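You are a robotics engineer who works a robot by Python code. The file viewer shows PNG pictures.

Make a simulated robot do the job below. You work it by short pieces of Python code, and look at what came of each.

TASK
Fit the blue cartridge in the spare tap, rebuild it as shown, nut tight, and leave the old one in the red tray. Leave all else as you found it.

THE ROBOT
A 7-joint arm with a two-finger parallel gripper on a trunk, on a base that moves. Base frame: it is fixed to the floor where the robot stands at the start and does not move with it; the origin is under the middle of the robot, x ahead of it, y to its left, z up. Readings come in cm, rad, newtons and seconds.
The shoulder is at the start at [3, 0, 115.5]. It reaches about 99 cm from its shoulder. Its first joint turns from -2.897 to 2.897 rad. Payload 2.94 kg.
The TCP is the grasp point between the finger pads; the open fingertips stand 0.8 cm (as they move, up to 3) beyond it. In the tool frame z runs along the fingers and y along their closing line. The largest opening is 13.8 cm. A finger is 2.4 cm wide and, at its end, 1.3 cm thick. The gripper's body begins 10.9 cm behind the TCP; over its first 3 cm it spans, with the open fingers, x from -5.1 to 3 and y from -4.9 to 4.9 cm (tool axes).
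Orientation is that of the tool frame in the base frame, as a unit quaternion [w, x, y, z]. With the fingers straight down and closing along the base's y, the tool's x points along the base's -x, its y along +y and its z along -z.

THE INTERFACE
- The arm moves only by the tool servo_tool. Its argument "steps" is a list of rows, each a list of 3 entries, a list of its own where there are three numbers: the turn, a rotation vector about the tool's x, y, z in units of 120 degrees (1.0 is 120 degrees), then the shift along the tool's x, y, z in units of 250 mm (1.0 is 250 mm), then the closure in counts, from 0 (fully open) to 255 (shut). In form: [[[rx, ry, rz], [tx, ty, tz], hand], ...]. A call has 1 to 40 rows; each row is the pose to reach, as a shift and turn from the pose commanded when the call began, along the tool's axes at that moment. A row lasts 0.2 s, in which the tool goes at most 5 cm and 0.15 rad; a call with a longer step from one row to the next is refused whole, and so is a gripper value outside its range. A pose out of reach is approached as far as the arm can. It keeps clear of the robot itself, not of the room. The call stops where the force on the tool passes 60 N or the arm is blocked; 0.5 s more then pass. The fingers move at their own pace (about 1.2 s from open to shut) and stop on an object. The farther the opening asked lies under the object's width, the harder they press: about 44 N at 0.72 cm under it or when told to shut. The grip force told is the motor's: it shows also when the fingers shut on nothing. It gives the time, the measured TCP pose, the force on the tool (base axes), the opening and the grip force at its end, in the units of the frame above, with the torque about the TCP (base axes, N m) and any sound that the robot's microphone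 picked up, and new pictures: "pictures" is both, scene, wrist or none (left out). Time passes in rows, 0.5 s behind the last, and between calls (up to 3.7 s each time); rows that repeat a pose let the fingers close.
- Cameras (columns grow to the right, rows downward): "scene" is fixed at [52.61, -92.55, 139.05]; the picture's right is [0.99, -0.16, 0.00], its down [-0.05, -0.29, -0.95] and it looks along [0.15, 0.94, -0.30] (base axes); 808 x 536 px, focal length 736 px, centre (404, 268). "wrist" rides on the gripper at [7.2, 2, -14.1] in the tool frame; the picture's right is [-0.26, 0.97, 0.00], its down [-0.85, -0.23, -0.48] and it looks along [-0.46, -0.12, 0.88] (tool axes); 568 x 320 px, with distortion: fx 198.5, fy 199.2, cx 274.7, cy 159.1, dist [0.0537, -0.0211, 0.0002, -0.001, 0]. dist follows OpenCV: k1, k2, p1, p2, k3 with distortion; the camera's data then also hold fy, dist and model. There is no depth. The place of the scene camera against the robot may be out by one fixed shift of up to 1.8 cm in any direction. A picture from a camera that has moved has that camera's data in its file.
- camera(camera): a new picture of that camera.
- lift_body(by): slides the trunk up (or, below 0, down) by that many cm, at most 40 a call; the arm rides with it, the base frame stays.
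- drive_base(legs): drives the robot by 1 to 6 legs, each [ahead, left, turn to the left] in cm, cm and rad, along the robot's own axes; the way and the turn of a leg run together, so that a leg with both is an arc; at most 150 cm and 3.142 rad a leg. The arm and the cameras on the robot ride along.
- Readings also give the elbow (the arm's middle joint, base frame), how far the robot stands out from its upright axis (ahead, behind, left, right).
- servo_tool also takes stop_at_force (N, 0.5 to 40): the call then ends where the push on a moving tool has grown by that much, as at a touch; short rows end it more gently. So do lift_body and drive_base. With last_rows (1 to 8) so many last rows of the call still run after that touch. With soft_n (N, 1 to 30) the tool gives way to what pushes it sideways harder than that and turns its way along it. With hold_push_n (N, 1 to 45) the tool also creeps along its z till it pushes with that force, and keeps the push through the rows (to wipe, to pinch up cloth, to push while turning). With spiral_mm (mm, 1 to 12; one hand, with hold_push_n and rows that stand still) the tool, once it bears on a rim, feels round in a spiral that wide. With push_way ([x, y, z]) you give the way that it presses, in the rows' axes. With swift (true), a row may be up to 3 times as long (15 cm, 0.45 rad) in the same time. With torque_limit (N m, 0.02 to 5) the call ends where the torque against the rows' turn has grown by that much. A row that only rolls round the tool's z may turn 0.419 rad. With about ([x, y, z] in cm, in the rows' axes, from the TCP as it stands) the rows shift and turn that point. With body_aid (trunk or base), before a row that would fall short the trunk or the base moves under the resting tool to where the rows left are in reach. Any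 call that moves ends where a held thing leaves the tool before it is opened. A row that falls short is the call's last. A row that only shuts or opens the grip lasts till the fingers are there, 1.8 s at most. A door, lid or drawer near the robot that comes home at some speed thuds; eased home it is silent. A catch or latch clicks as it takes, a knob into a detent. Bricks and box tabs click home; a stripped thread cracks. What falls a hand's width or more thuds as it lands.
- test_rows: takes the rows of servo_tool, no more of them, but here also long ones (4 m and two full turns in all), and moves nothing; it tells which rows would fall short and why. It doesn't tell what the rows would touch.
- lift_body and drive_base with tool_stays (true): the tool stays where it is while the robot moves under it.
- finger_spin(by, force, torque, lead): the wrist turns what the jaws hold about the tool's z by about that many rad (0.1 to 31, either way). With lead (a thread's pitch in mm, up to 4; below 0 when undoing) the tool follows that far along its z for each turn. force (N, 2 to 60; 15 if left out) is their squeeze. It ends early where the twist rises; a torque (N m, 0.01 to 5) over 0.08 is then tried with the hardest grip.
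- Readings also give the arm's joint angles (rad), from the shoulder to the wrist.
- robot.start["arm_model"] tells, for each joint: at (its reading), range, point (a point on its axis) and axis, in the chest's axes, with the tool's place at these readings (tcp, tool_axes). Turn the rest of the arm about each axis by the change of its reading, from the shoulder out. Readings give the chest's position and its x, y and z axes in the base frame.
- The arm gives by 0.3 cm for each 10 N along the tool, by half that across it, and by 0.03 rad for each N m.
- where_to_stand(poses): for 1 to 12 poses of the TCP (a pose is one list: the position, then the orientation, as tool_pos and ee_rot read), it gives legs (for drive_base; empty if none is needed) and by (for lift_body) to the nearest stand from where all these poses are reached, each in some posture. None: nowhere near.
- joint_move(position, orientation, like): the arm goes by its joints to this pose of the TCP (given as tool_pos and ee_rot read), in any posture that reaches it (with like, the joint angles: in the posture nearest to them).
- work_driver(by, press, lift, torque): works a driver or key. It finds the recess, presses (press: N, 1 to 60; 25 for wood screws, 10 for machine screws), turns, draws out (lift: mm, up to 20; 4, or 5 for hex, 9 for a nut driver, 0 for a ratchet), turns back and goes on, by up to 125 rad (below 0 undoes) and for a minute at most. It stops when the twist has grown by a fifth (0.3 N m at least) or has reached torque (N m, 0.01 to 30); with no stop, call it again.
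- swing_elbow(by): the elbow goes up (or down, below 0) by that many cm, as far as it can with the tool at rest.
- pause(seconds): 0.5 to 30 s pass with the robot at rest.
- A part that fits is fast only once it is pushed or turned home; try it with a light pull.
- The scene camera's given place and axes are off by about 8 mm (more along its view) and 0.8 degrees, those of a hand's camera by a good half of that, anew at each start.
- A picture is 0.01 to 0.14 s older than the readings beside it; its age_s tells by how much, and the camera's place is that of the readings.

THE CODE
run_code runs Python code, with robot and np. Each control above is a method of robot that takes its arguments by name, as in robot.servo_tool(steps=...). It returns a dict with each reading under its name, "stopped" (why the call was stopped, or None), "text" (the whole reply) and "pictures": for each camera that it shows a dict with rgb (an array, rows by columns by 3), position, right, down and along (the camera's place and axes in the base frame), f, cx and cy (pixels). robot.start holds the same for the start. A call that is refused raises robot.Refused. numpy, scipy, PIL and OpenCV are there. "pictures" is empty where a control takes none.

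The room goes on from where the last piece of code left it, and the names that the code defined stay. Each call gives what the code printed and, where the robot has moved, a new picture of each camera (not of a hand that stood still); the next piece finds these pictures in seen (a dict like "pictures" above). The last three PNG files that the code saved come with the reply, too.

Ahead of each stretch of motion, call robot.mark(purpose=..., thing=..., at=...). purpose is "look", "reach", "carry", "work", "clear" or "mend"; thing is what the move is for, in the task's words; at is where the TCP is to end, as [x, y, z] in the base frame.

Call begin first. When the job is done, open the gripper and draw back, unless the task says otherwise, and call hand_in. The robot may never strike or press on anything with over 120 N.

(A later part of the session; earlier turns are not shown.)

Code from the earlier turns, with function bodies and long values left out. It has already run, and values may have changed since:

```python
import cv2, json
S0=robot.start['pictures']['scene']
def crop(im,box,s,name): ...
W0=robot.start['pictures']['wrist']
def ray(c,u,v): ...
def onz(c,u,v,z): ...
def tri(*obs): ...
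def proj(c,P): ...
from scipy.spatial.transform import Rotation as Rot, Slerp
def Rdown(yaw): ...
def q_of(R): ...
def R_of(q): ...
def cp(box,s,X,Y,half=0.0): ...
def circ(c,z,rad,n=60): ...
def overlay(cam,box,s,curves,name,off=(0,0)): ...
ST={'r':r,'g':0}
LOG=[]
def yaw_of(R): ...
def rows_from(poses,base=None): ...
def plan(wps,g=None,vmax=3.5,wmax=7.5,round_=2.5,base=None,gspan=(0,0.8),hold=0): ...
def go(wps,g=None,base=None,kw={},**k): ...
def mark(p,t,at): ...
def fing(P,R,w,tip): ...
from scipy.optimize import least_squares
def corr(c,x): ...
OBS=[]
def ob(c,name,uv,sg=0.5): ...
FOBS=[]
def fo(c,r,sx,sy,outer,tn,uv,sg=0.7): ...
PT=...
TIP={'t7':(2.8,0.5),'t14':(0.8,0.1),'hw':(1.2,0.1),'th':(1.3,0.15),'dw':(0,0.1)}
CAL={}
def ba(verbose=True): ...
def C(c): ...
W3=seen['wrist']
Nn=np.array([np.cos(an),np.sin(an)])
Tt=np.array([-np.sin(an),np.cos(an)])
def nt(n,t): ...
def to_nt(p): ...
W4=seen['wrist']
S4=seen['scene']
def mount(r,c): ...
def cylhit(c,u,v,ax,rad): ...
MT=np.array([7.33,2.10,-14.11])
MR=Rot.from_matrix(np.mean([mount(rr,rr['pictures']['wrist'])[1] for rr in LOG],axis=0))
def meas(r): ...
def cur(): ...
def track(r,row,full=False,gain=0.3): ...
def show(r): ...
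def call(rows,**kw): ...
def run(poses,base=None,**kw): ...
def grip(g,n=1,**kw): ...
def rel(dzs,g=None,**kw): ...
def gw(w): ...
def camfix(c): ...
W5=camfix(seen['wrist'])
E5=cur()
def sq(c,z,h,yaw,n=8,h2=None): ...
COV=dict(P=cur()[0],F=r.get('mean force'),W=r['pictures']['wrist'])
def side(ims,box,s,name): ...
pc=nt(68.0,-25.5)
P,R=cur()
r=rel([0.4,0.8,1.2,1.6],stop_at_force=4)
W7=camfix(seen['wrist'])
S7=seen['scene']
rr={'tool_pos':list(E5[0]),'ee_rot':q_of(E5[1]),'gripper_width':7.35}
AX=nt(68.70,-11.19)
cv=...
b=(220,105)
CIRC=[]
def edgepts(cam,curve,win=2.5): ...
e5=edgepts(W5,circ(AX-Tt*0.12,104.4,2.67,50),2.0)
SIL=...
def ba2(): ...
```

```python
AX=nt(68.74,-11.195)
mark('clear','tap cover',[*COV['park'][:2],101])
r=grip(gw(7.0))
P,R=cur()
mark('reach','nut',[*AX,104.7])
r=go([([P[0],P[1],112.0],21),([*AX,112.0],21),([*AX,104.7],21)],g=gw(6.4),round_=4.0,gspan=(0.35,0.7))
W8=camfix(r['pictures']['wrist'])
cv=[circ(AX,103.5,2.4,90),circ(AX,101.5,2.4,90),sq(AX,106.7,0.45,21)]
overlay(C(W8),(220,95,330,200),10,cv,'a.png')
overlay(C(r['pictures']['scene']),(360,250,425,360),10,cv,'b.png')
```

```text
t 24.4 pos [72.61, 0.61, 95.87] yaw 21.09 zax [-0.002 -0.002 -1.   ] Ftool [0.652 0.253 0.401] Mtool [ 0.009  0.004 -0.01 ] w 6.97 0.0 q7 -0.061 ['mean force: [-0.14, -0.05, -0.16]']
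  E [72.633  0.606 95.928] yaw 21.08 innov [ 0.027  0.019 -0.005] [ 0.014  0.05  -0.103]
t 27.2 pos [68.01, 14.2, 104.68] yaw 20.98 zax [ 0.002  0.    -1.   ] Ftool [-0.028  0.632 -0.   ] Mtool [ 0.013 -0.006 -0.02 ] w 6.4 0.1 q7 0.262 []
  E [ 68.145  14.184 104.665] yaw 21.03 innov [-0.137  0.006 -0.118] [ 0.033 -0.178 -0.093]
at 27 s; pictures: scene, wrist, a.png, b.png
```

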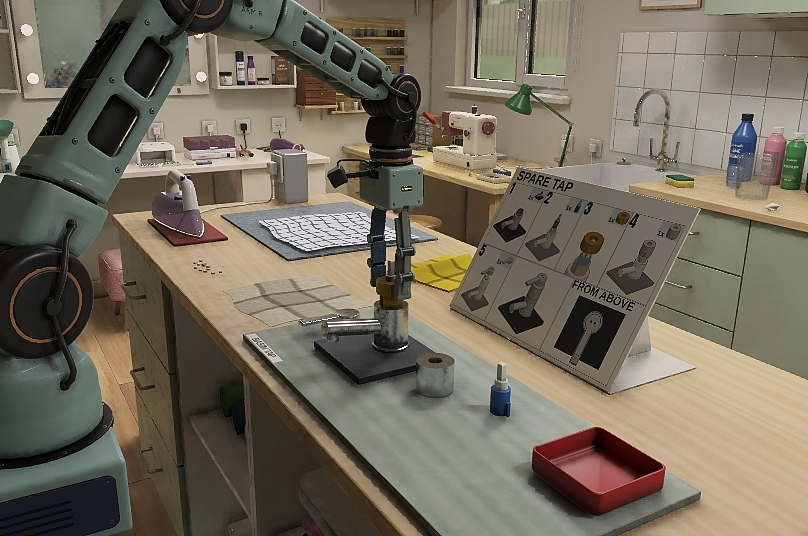

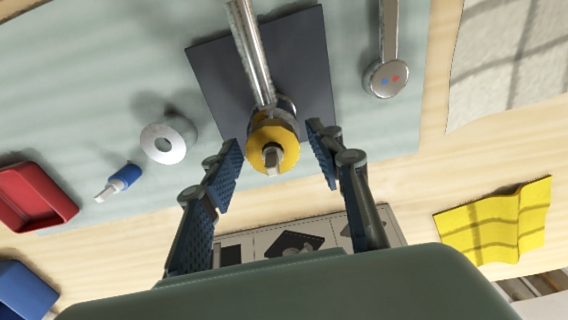

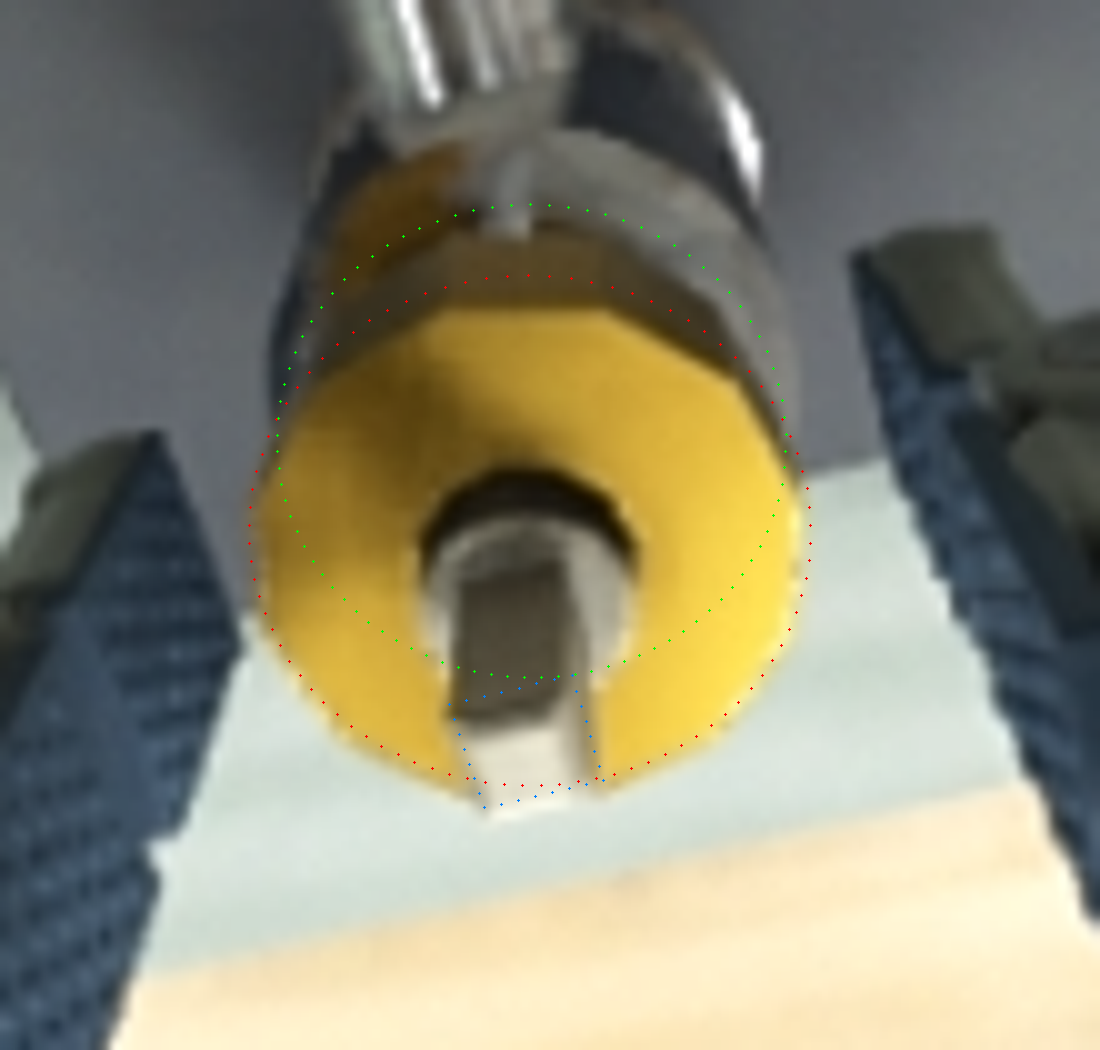

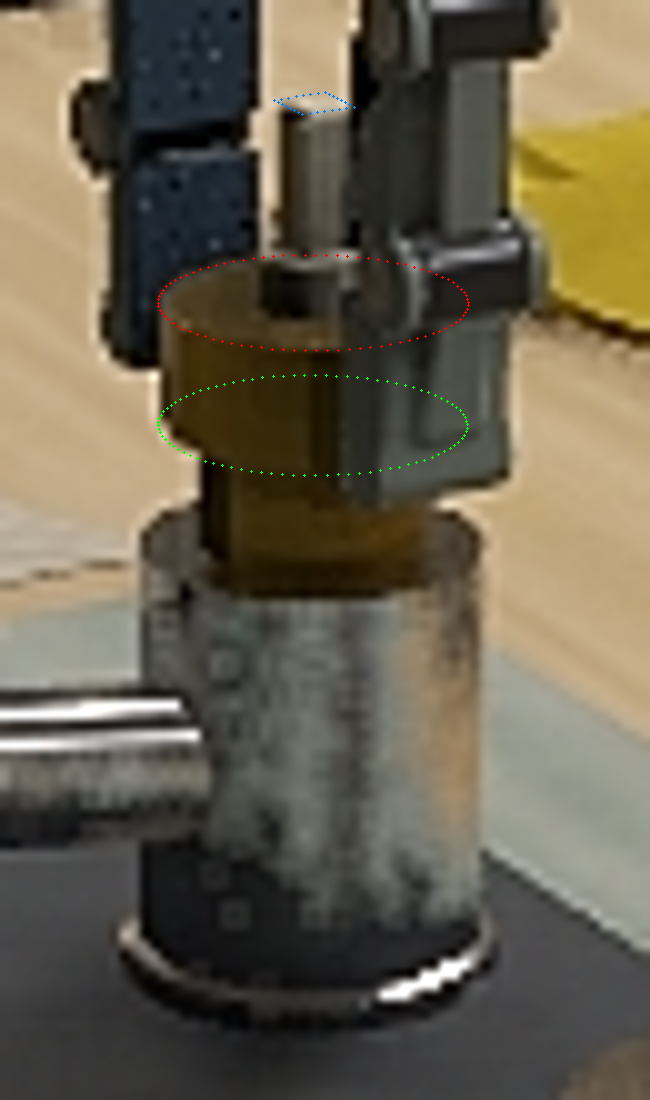

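```python
b=(220,95)
V=[onz(C(W8),*cp(b,10,*XY),103.5)[:2] for XY in [(445,308),(605,308),(738,385),(799,515),(792,640),(718,745),(340,742),(262,615),(256,500),(318,385)]]
V=np.array(V)
def fitc(V):
    A=np.c_[2*V,np.ones(len(V))];s=np.linalg.lstsq(A,(V**2).sum(1),rcond=None)[0];return s[:2],np.sqrt(s[2]+s[:2]@s[:2])
c,rad=fitc(V);print(c,rad,to_nt(c)-to_nt(cur()[0]))
print(np.degrees(np.arctan2(*(V-c).T[::-1]))%360)
crop(W8['rgb'],(235,110,310,185),14,'a.png')
```

```text
[68.402 14.197] 2.410762699706808 [ 0.244 -0.081]
[201.841 171.138 140.418 108.754  79.503  50.043 321.151 286.544 260.022
 231.58 ]
at 27 s; pictures: a.png
```

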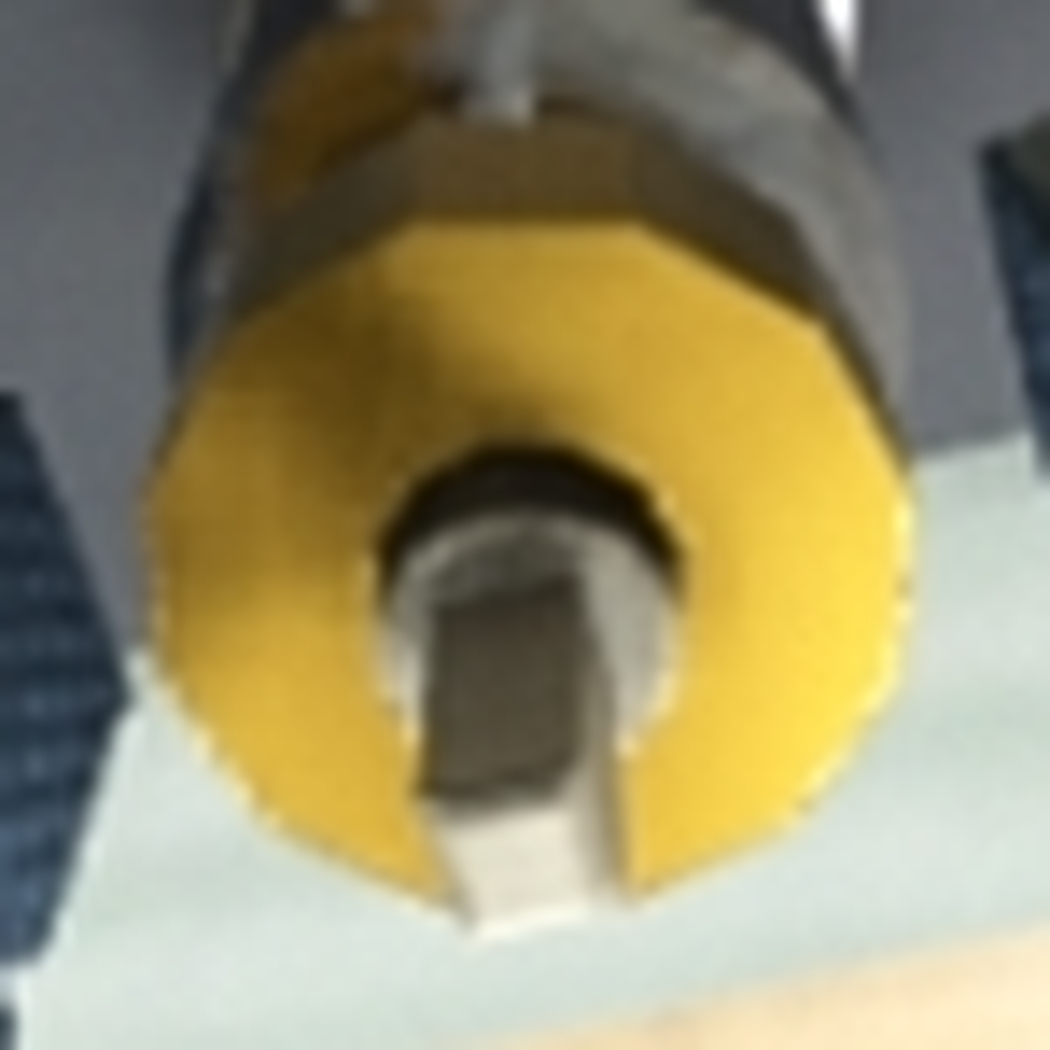

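```python
P,R=cur()
p=P[:2]+0.16*Nn-0.04*Tt
mark('work','nut',[*p,104.7])
ps=[([*(P[:2]+(p-P[:2])*f),104.7],Rdown(21-15*f),g) for f,g in [(0.3,gw(6.2)),(0.75,gw(5.9)),(1,gw(5.6)),(1,255),(1,255),(1,255)]]
r=run(ps)
NUT=dict(P0=cur()[0],yaw0=yaw_of(cur()[1]),W0=r['pictures']['wrist'],S0=r['pictures']['scene'])
r=rel([(0,0,0,-1.5),(0,0,0,-3),(0,0,0,-4.5),(0,0,0,-6),(0,0,0,-6),(0,0,0,-6)],torque_limit=1.5)
side([NUT['S0']['rgb'],r['pictures']['scene']['rgb']],(305,250,450,390),5,'a.png')
```

```text
t 29.3 pos [68.28, 14.19, 104.59] yaw 5.96 zax [-0.002 -0.    -1.   ] Ftool [ 0.773 -1.629  0.001] Mtool [ 0.059  0.107 -0.01 ] w 4.64 42.8 q7 0.501 ['mean force: [-0.4, -2.5, 0.39]']
  E [ 68.299  14.189 104.694] yaw 5.97 innov [-0.032 -0.051 -0.018] [-0.003  0.105  0.107]
t 30.6 pos [68.28, 14.2, 104.59] yaw 12.06 zax [-0.002 -0.    -1.   ] Ftool [-0.048 -0.726 -0.6  ] Mtool [0.033 0.038 0.05 ] w 4.64 43.5 q7 0.401 ['mean force: [-0.03, -0.47, -0.14]']
  E [ 68.304  14.188 104.67 ] yaw 11.99 innov [ 0.015 -0.004 -0.082] [-0.031  0.079 -0.081]
at 31 s; pictures: scene, wrist, a.png
```

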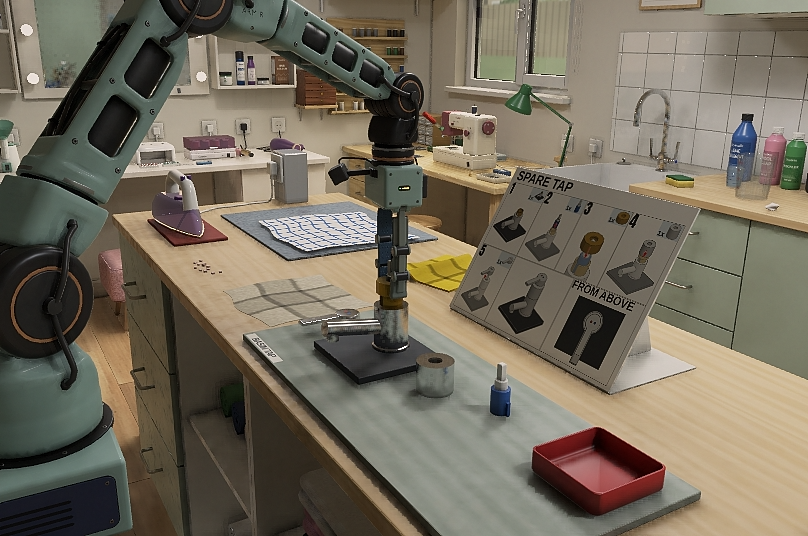

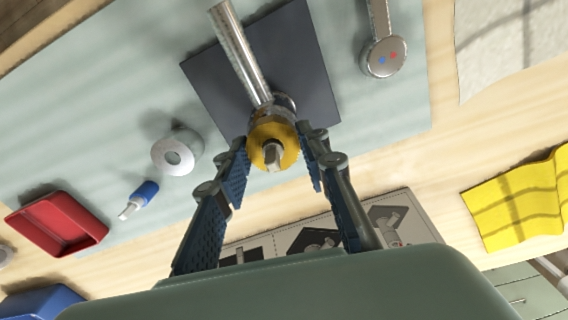

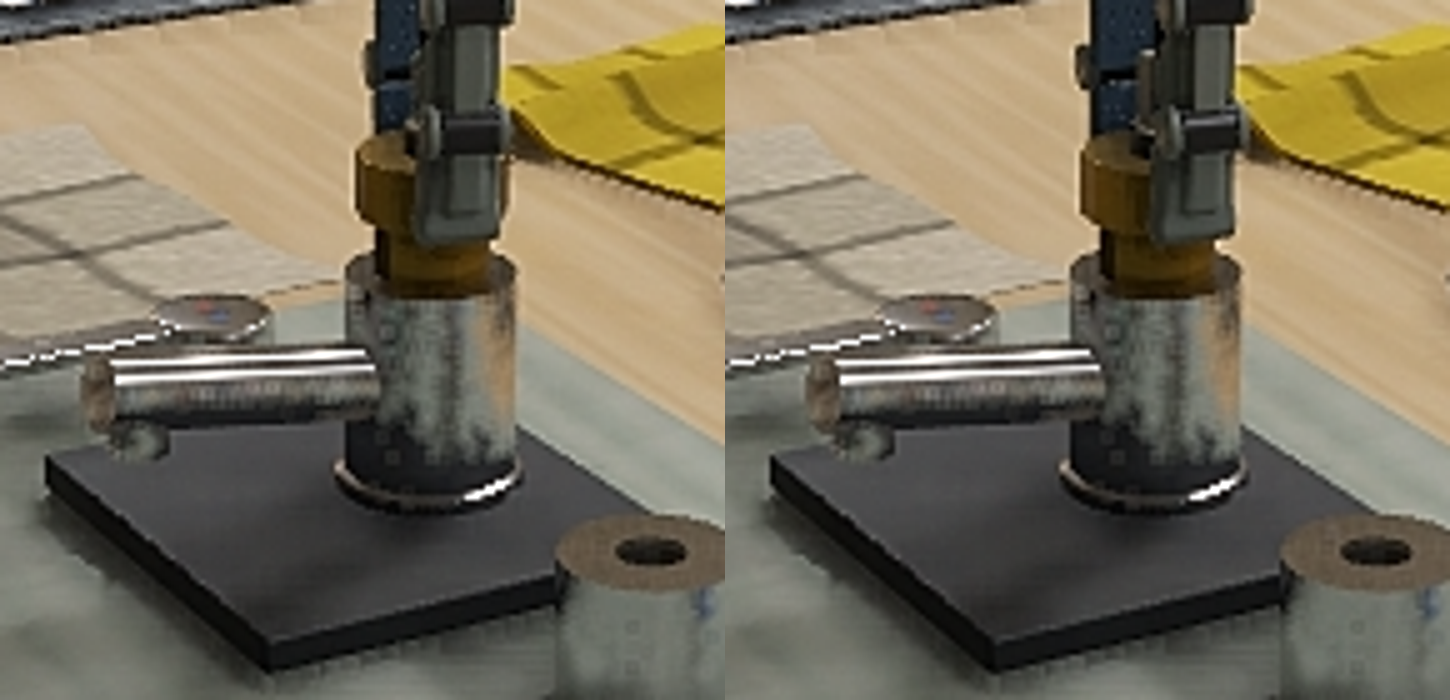

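```python
def stroke(deg,pitch,step=20,hold=2,g=None,dz0=0,**kw):
    """deg>0 clockwise from above (about tool z); pitch in cm per turn"""
    n=2
    while True:
        w=np.minimum(np.minimum((np.arange(n)+0.9)/2,(n-np.arange(n)-0.2)/2),1.0)
        if w.sum()*step>=abs(deg): break
        n+=1
    a=np.cumsum(w)/w.sum()*deg
    rows=[(0,0,x/360*pitch+dz0*x/deg,x) for x in a];rows+=[rows[-1]]*hold
    return rel(rows,g=g,**kw)
mark('work','nut',[*cur()[0][:2],104.8])
r=stroke(-174,0.2,hold=3,torque_limit=1.0)
print(r['text'])
side([NUT['S0']['rgb'],r['pictures']['scene']['rgb']],(360,250,425,330),10,'a.png')
side([NUT['W0']['rgb'],r['pictures']['wrist']['rgb']],(230,100,320,190),8,'b.png')
```

```text
t 33.3 pos [68.18, 14.14, 104.72] yaw -173.58 zax [ 0.002  0.002 -1.   ] Ftool [-4.662  1.186  0.088] Mtool [0.012 0.072 0.05 ] w 4.6 42.8 q7 -2.375 ['mean force: [-2.78, -1.88, 0.01]']
  E [ 68.23   14.217 104.774] yaw -173.90 innov [-0.247  0.099  0.027] [ 0.025  0.169 -0.359]
clock: 33.3
tool_pos: [68.18, 14.14, 104.72]
ee_rot: [-0.001, 0.998, 0.056, 0.001]
wrist_force: [-4.5, -1.7, -0.1]
mean force: [-2.78, -1.88, 0.01]
moment: [0.02, -0.07, -0.05]
gripper_width: 4.6
gripper_force: 42.8
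joint angles: [-0.082, 0.595, 0.396, 1.452, -0.241, 1.14, -2.375]
elbow: [45.96, -10.79, 143.52]
joints allow a turn about the tool's z of: [6.109, -1.047]
trunk travel left (down, up): [-37.5, 7.9]
robot x, y, heading: [23.32, -22.42, 0.361]
stands out: [63.8, 28.3, 28.3, 28.3]
chest position: [23.25, -22.81, 115.35]
chest axes: [[0.9364, 0.351, 0.0004], [-0.351, 0.9364, 0.0001], [-0.0004, -0.0002, 1.0]]
at 33 s; pictures: scene, wrist, a.png, b.png
```

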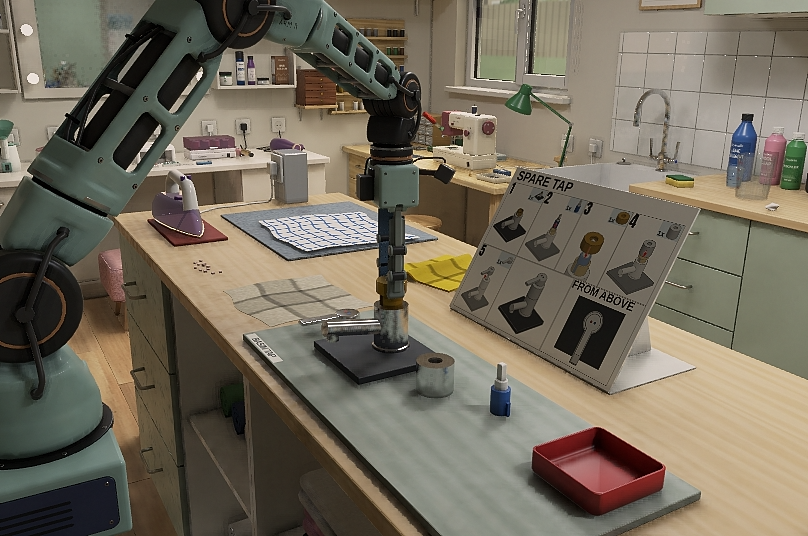

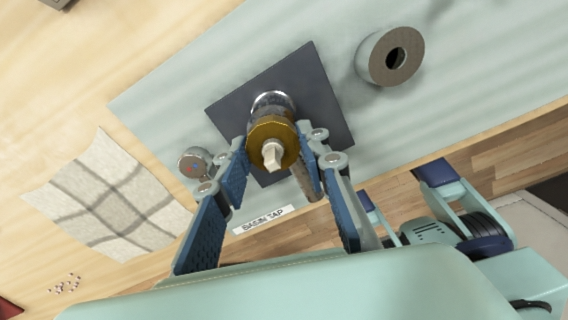

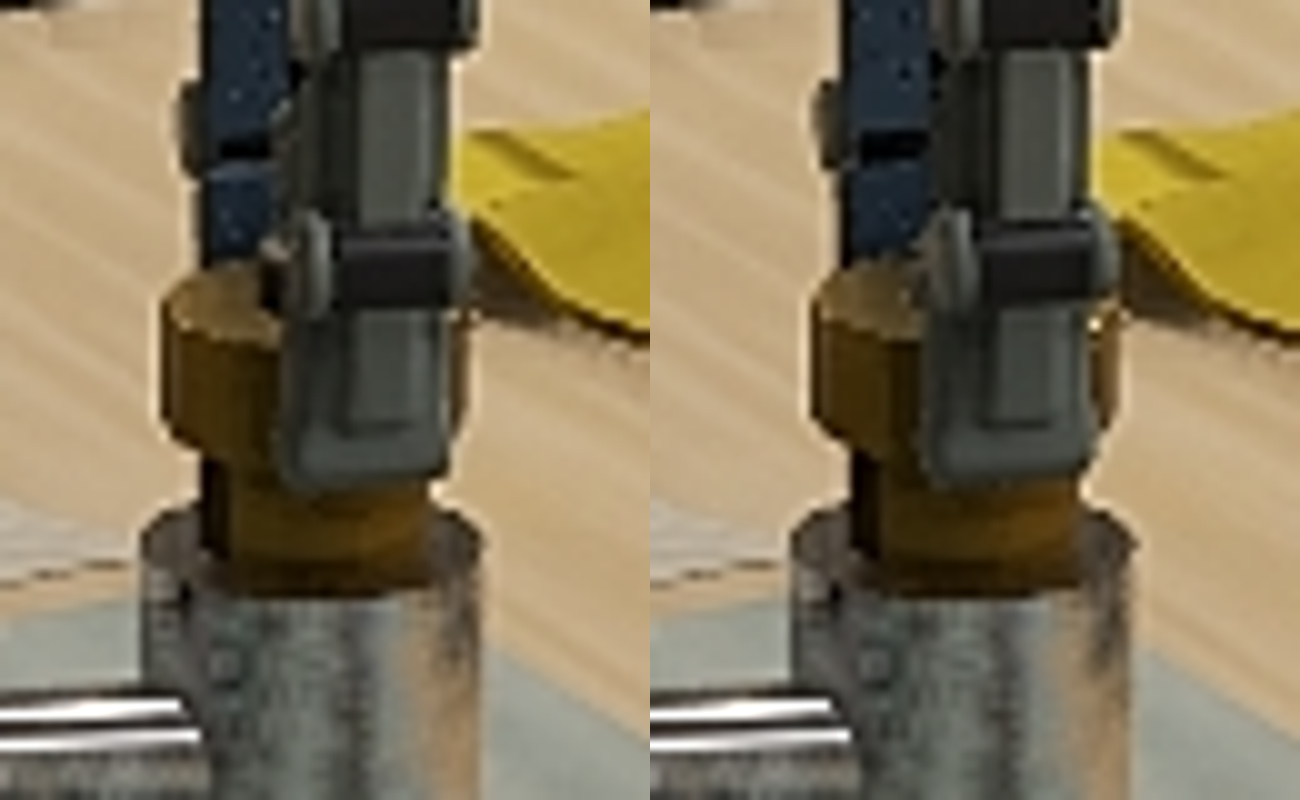

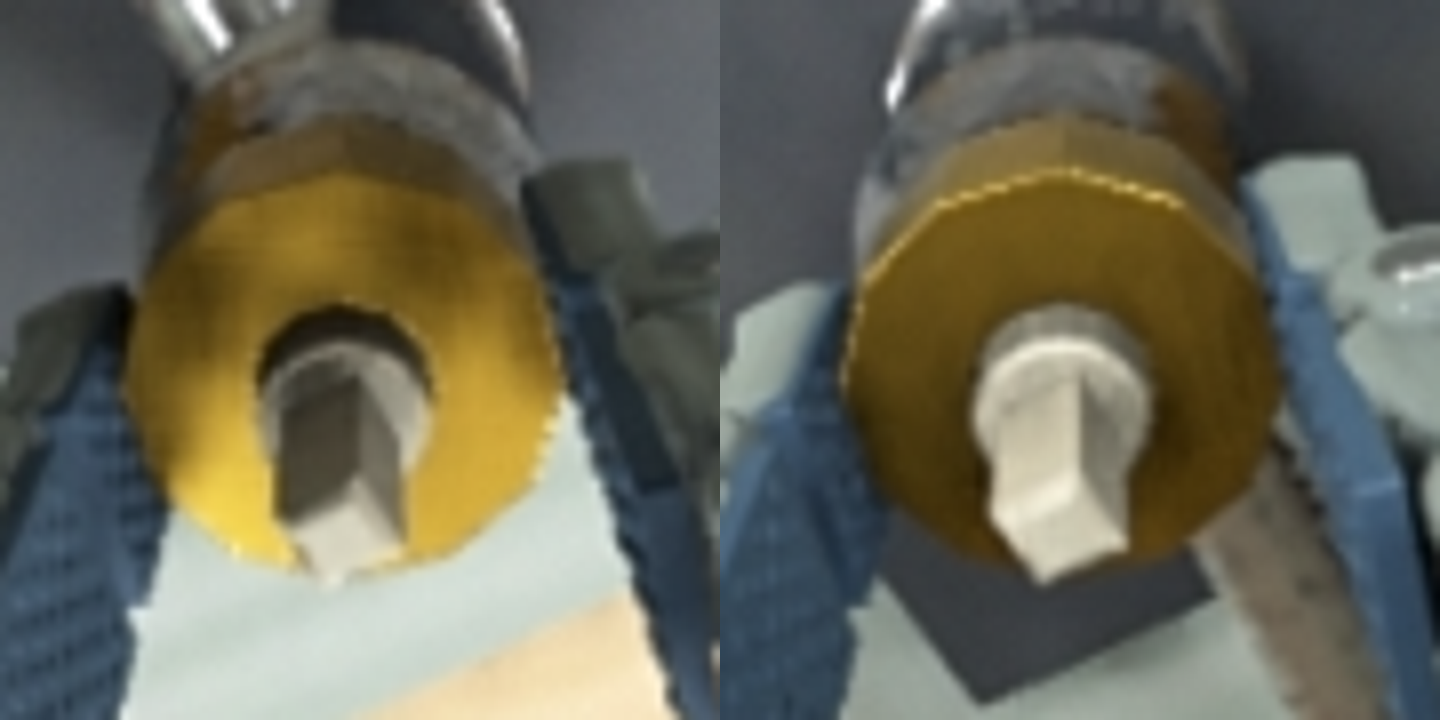

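```python
mark('work','nut',[*AX,105.3])
z0=cur()[0][2]
r=robot.finger_spin(by=-25,force=20,torque=0.3,lead=-1.5)
r['pictures']={k:robot.camera(camera=k)['pictures'][k] for k in('scene','wrist')}
show(r);track(r,None);print(r['text']);print(cur()[0])
side([NUT['S0']['rgb'],r['pictures']['scene']['rgb']],(360,250,425,330),10,'a.png')
side([NUT['W0']['rgb'],r['pictures']['wrist']['rgb']],(230,100,320,190),8,'b.png')
```

```text
t 103.1 pos [68.2, 14.29, 105.15] yaw -133.23 zax [-0.009 -0.008 -1.   ] Ftool [0.48  0.652 0.393] Mtool [-0.036  0.006 -0.01 ] w 7.0 0.0 q7 -2.936 ['mean force: [-0.08, 0.01, -0.29]', 'fingers rolled: -16.406', 'strokes: 6']
clock: 103.1
tool_pos: [68.2, 14.29, 105.15]
ee_rot: [0.002, 0.918, 0.397, -0.006]
wrist_force: [0.8, -0.1, -0.4]
mean force: [-0.08, 0.01, -0.29]
moment: [-0.02, -0.03, 0.01]
gripper_width: 7.0
gripper_force: 0.0
joint angles: [0.119, 0.677, 0.726, 1.431, -0.459, 1.218, -2.936]
elbow: [49.51, -13.69, 141.85]
trunk travel left (down, up): [-37.4, 7.9]
robot x, y, heading: [23.32, -22.42, 0.361]
stands out: [64.6, 28.3, 28.3, 28.3]
chest position: [23.28, -22.79, 115.35]
chest axes: [[0.9364, 0.351, 0.0], [-0.351, 0.9364, 0.0], [0.0, 0.0, 1.0]]
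fingers rolled: -16.406
strokes: 6
[ 68.087  14.247 105.174]
at 103 s; pictures: scene, wrist, a.png, b.png
```

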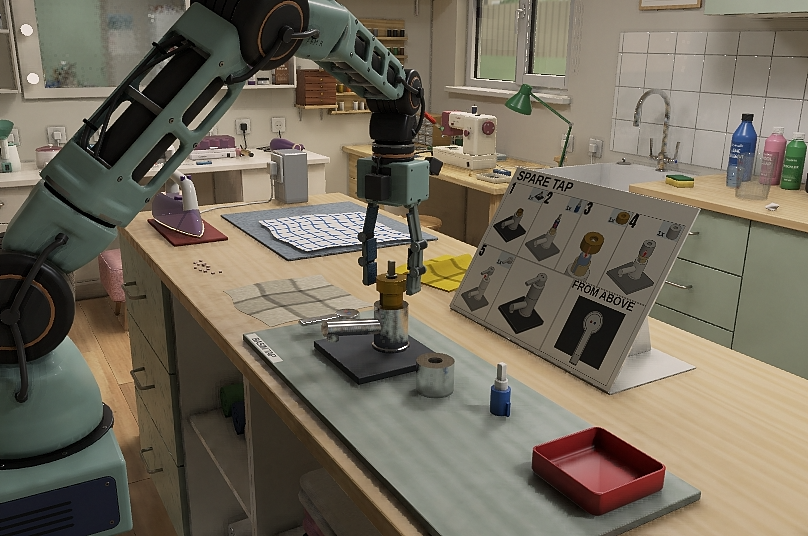

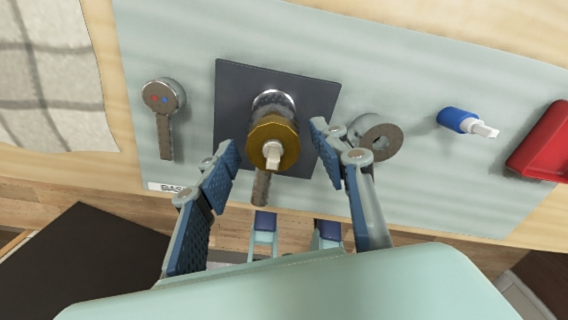

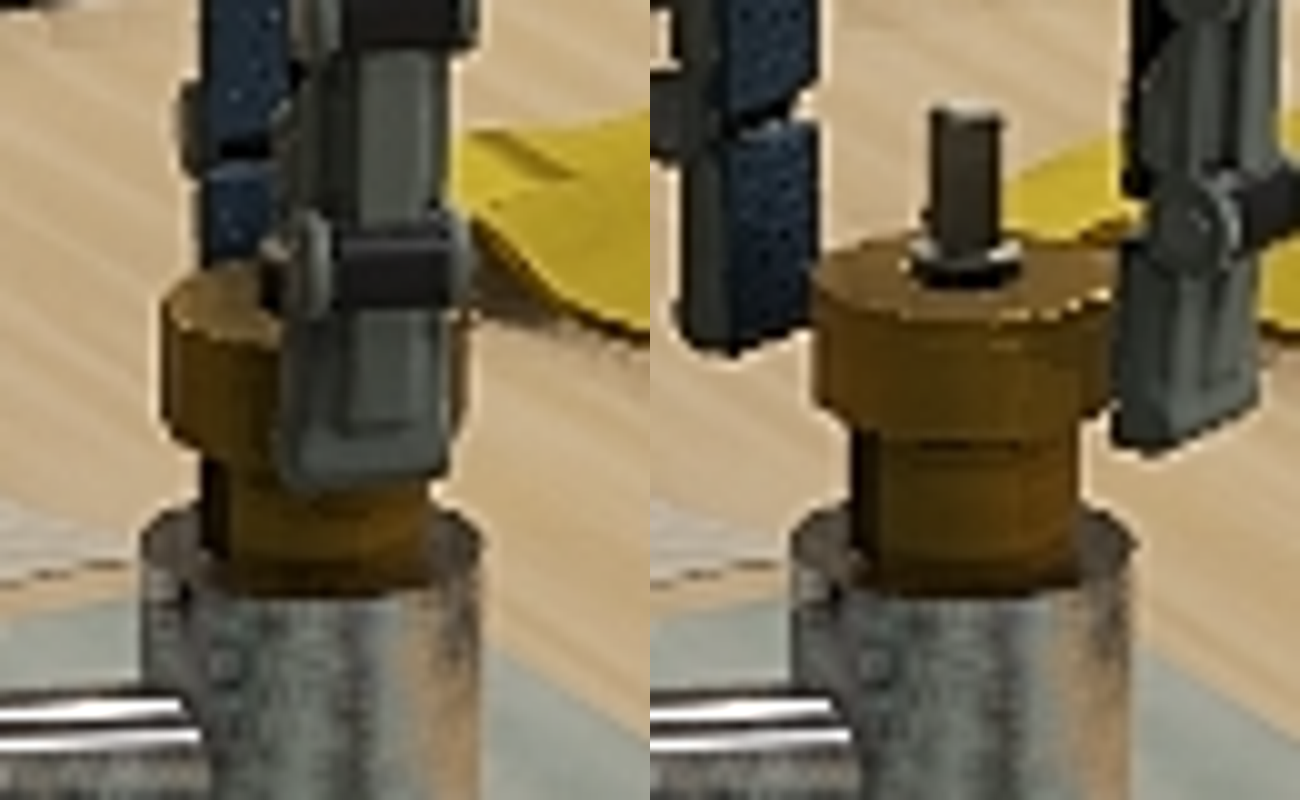

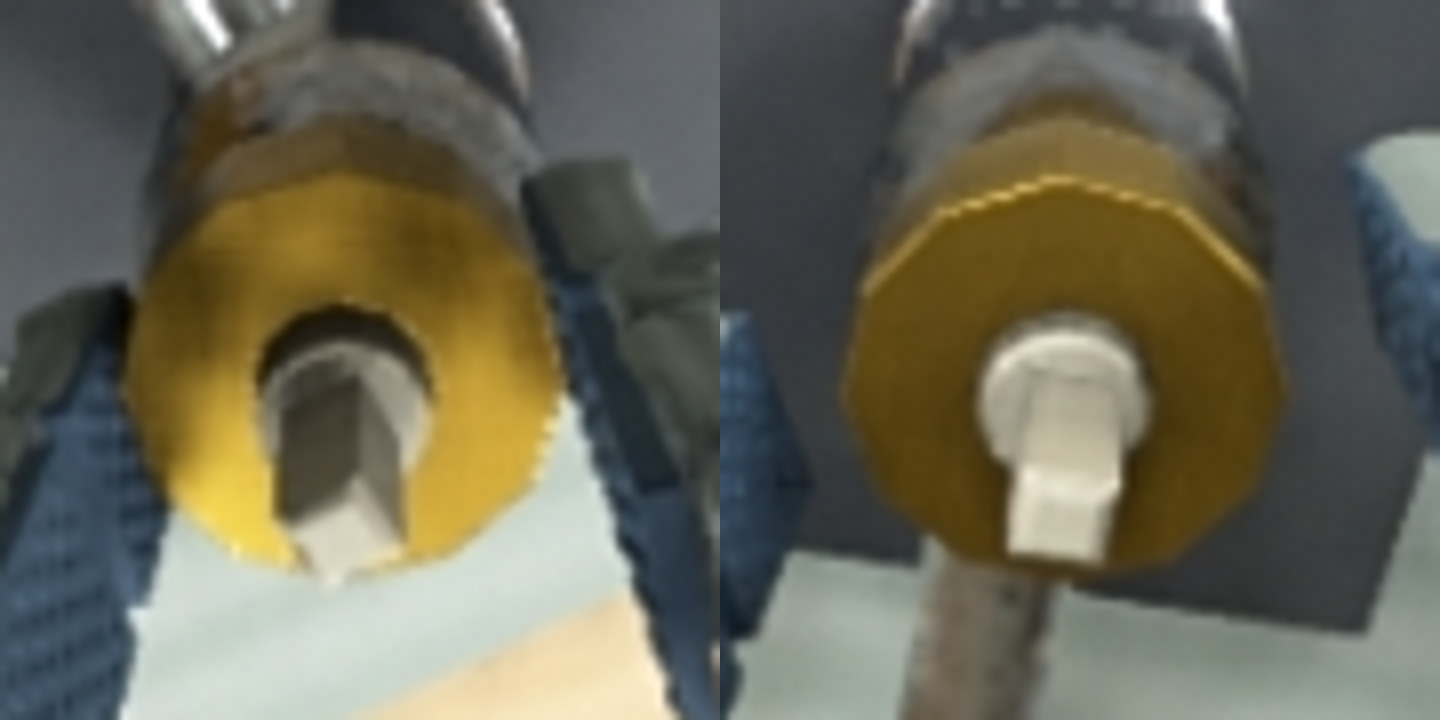

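```python
TURN=[np.degrees(16.406)+180]
def yawpath(y0,y1,p0,p1,g0,g1,step=22,R0=None):
    n=2
    while True:
        w=np.minimum(np.minimum((np.arange(n)+0.9)/2,(n-np.arange(n)-0.2)/2),1.0)
        if w.sum()*step>=abs(y1-y0): break
        n+=1
    f=np.cumsum(w)/w.sum()
    return [(np.array(p0)+(np.array(p1)-np.array(p0))*x,y0+(y1-y0)*x,g0+(g1-g0)*x) for x in f]
ST['g']=gw(7.0)
mark('work','nut',[*AX,105.15])
r=stroke(330,0,step=22,hold=0,g=gw(6.2))
print(r['joint angles'])
```

```text
t 106.9 pos [68.16, 14.19, 105.21] yaw -103.56 zax [-0.012 -0.001 -1.   ] Ftool [-0.367  0.187 -0.401] Mtool [ 0.005 -0.022  0.02 ] w 6.14 0.0 q7 2.313 []
  E [ 68.066  14.235 105.17 ] yaw -103.42 innov [-0.068 -0.043 -0.014] [0.174 0.333 0.327]
[-0.658, 0.613, -0.471, 1.431, 0.291, 1.176, 2.313]
at 107 s; pictures: scene, wrist
```

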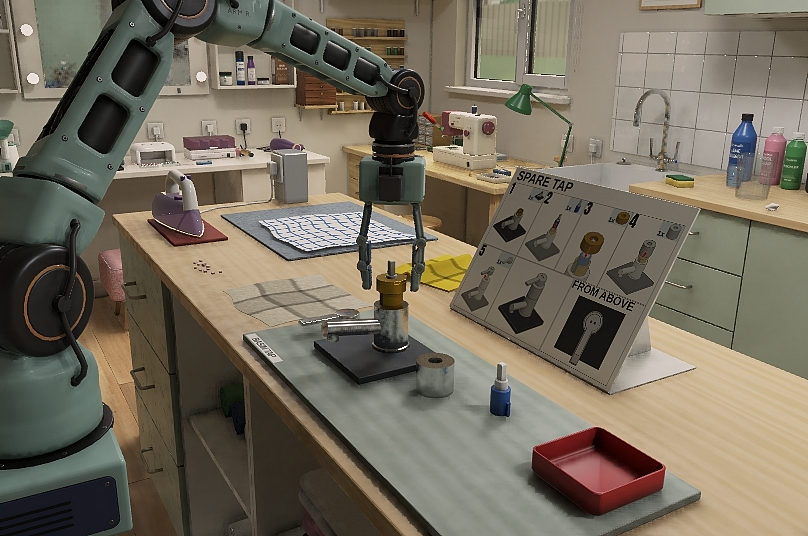

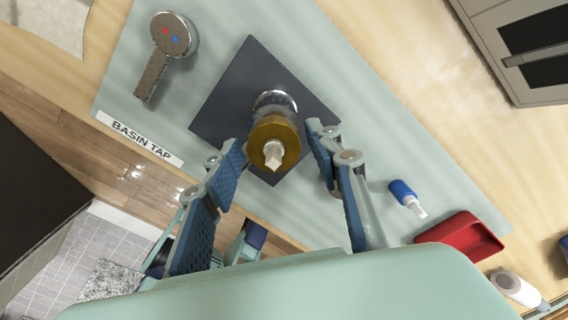

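```python
AX=np.array([68.2,14.185])
P,R=cur();y=yaw_of(R)
p=np.array([*AX,105.17])
r=run([(P+(p-P)*0.6,Slerp([0,1],Rot.concatenate([R,Rdown(y)]))(0.6),gw(5.6)),(p,Rdown(y),gw(5.2)),(p,Rdown(y),255),(p,Rdown(y),255)])
if np.linalg.norm(r['wrist_force'])<10:
    mark('work','nut',[*AX,105.45])
    r=stroke(-300,0.15,hold=2,dz0=-0.14,torque_limit=0.8)
    TURN.append(300)
    side([NUT['S0']['rgb'],r['pictures']['scene']['rgb']],(360,250,425,330),10,'a.png')
```

```text
t 108.2 pos [68.21, 14.19, 105.19] yaw -103.49 zax [-0.004 -0.001 -1.   ] Ftool [-0.899 -2.461 -0.688] Mtool [-0.003  0.032  0.04 ] w 4.66 43.2 q7 2.314 ['mean force: [-2.4, -0.16, 0.09]']
  E [ 68.172  14.199 105.183] yaw -103.46 innov [-0.093  0.047  0.044] [ 0.086 -0.111  0.134]
t 109.1 pos [68.27, 14.38, 105.21] yaw -98.51 zax [-0.003  0.    -1.   ] Ftool [ 2.295 -1.553  1.504] Mtool [0.037 0.045 0.06 ] w 4.75 44.1 q7 2.236 ['stopped in row 3: the torque grew by the amount asked; the commanded pose is now the measured one']
  E [ 68.172  14.222 105.29 ] yaw -98.52 innov [-0.001  0.076 -0.158] [  0.112  -0.154 -64.941]
at 109 s; pictures: scene, wrist, a.png
```

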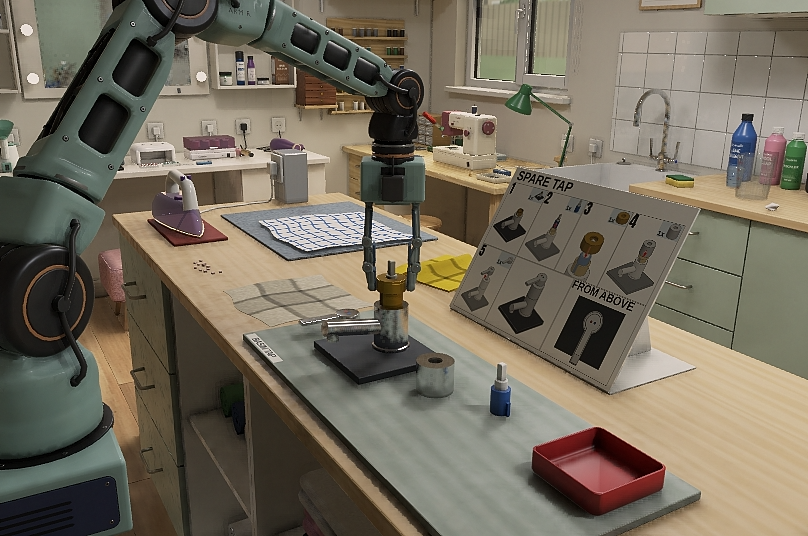

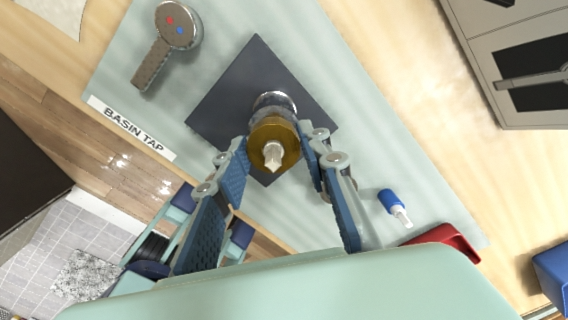

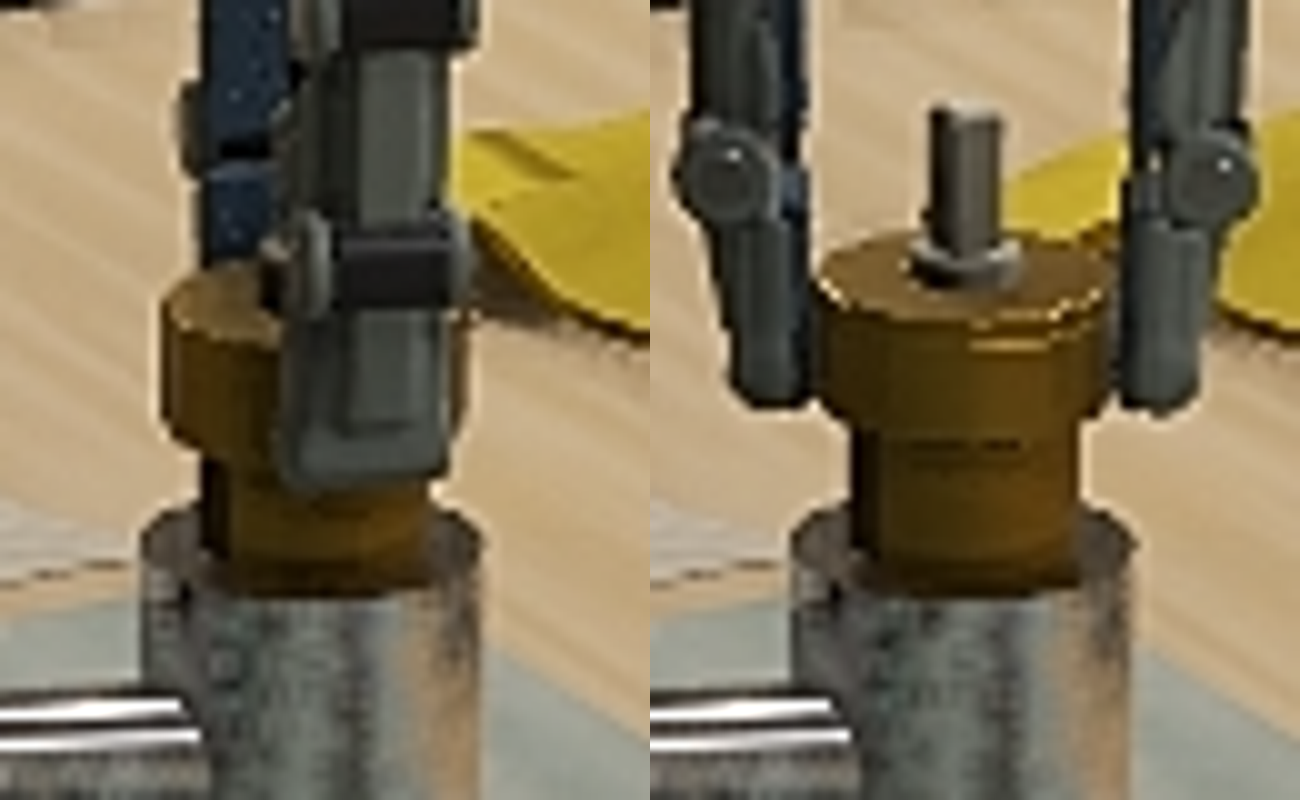

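```python
TURN[-1]=0
ST['E']=meas(ST['r'])
side([LOG[-3]['pictures']['wrist']['rgb'],LOG[-2]['pictures']['wrist']['rgb'],LOG[-1]['pictures']['wrist']['rgb']],(235,100,310,185),8,'a.png')
side([LOG[-3]['pictures']['scene']['rgb'],LOG[-2]['pictures']['scene']['rgb'],LOG[-1]['pictures']['scene']['rgb']],(365,250,420,320),11,'b.png')
side([S0['rgb'],LOG[-1]['pictures']['scene']['rgb']],(305,300,450,390),6,'c.png')
```

```text
at 109 s; pictures: a.png, b.png, c.png
```

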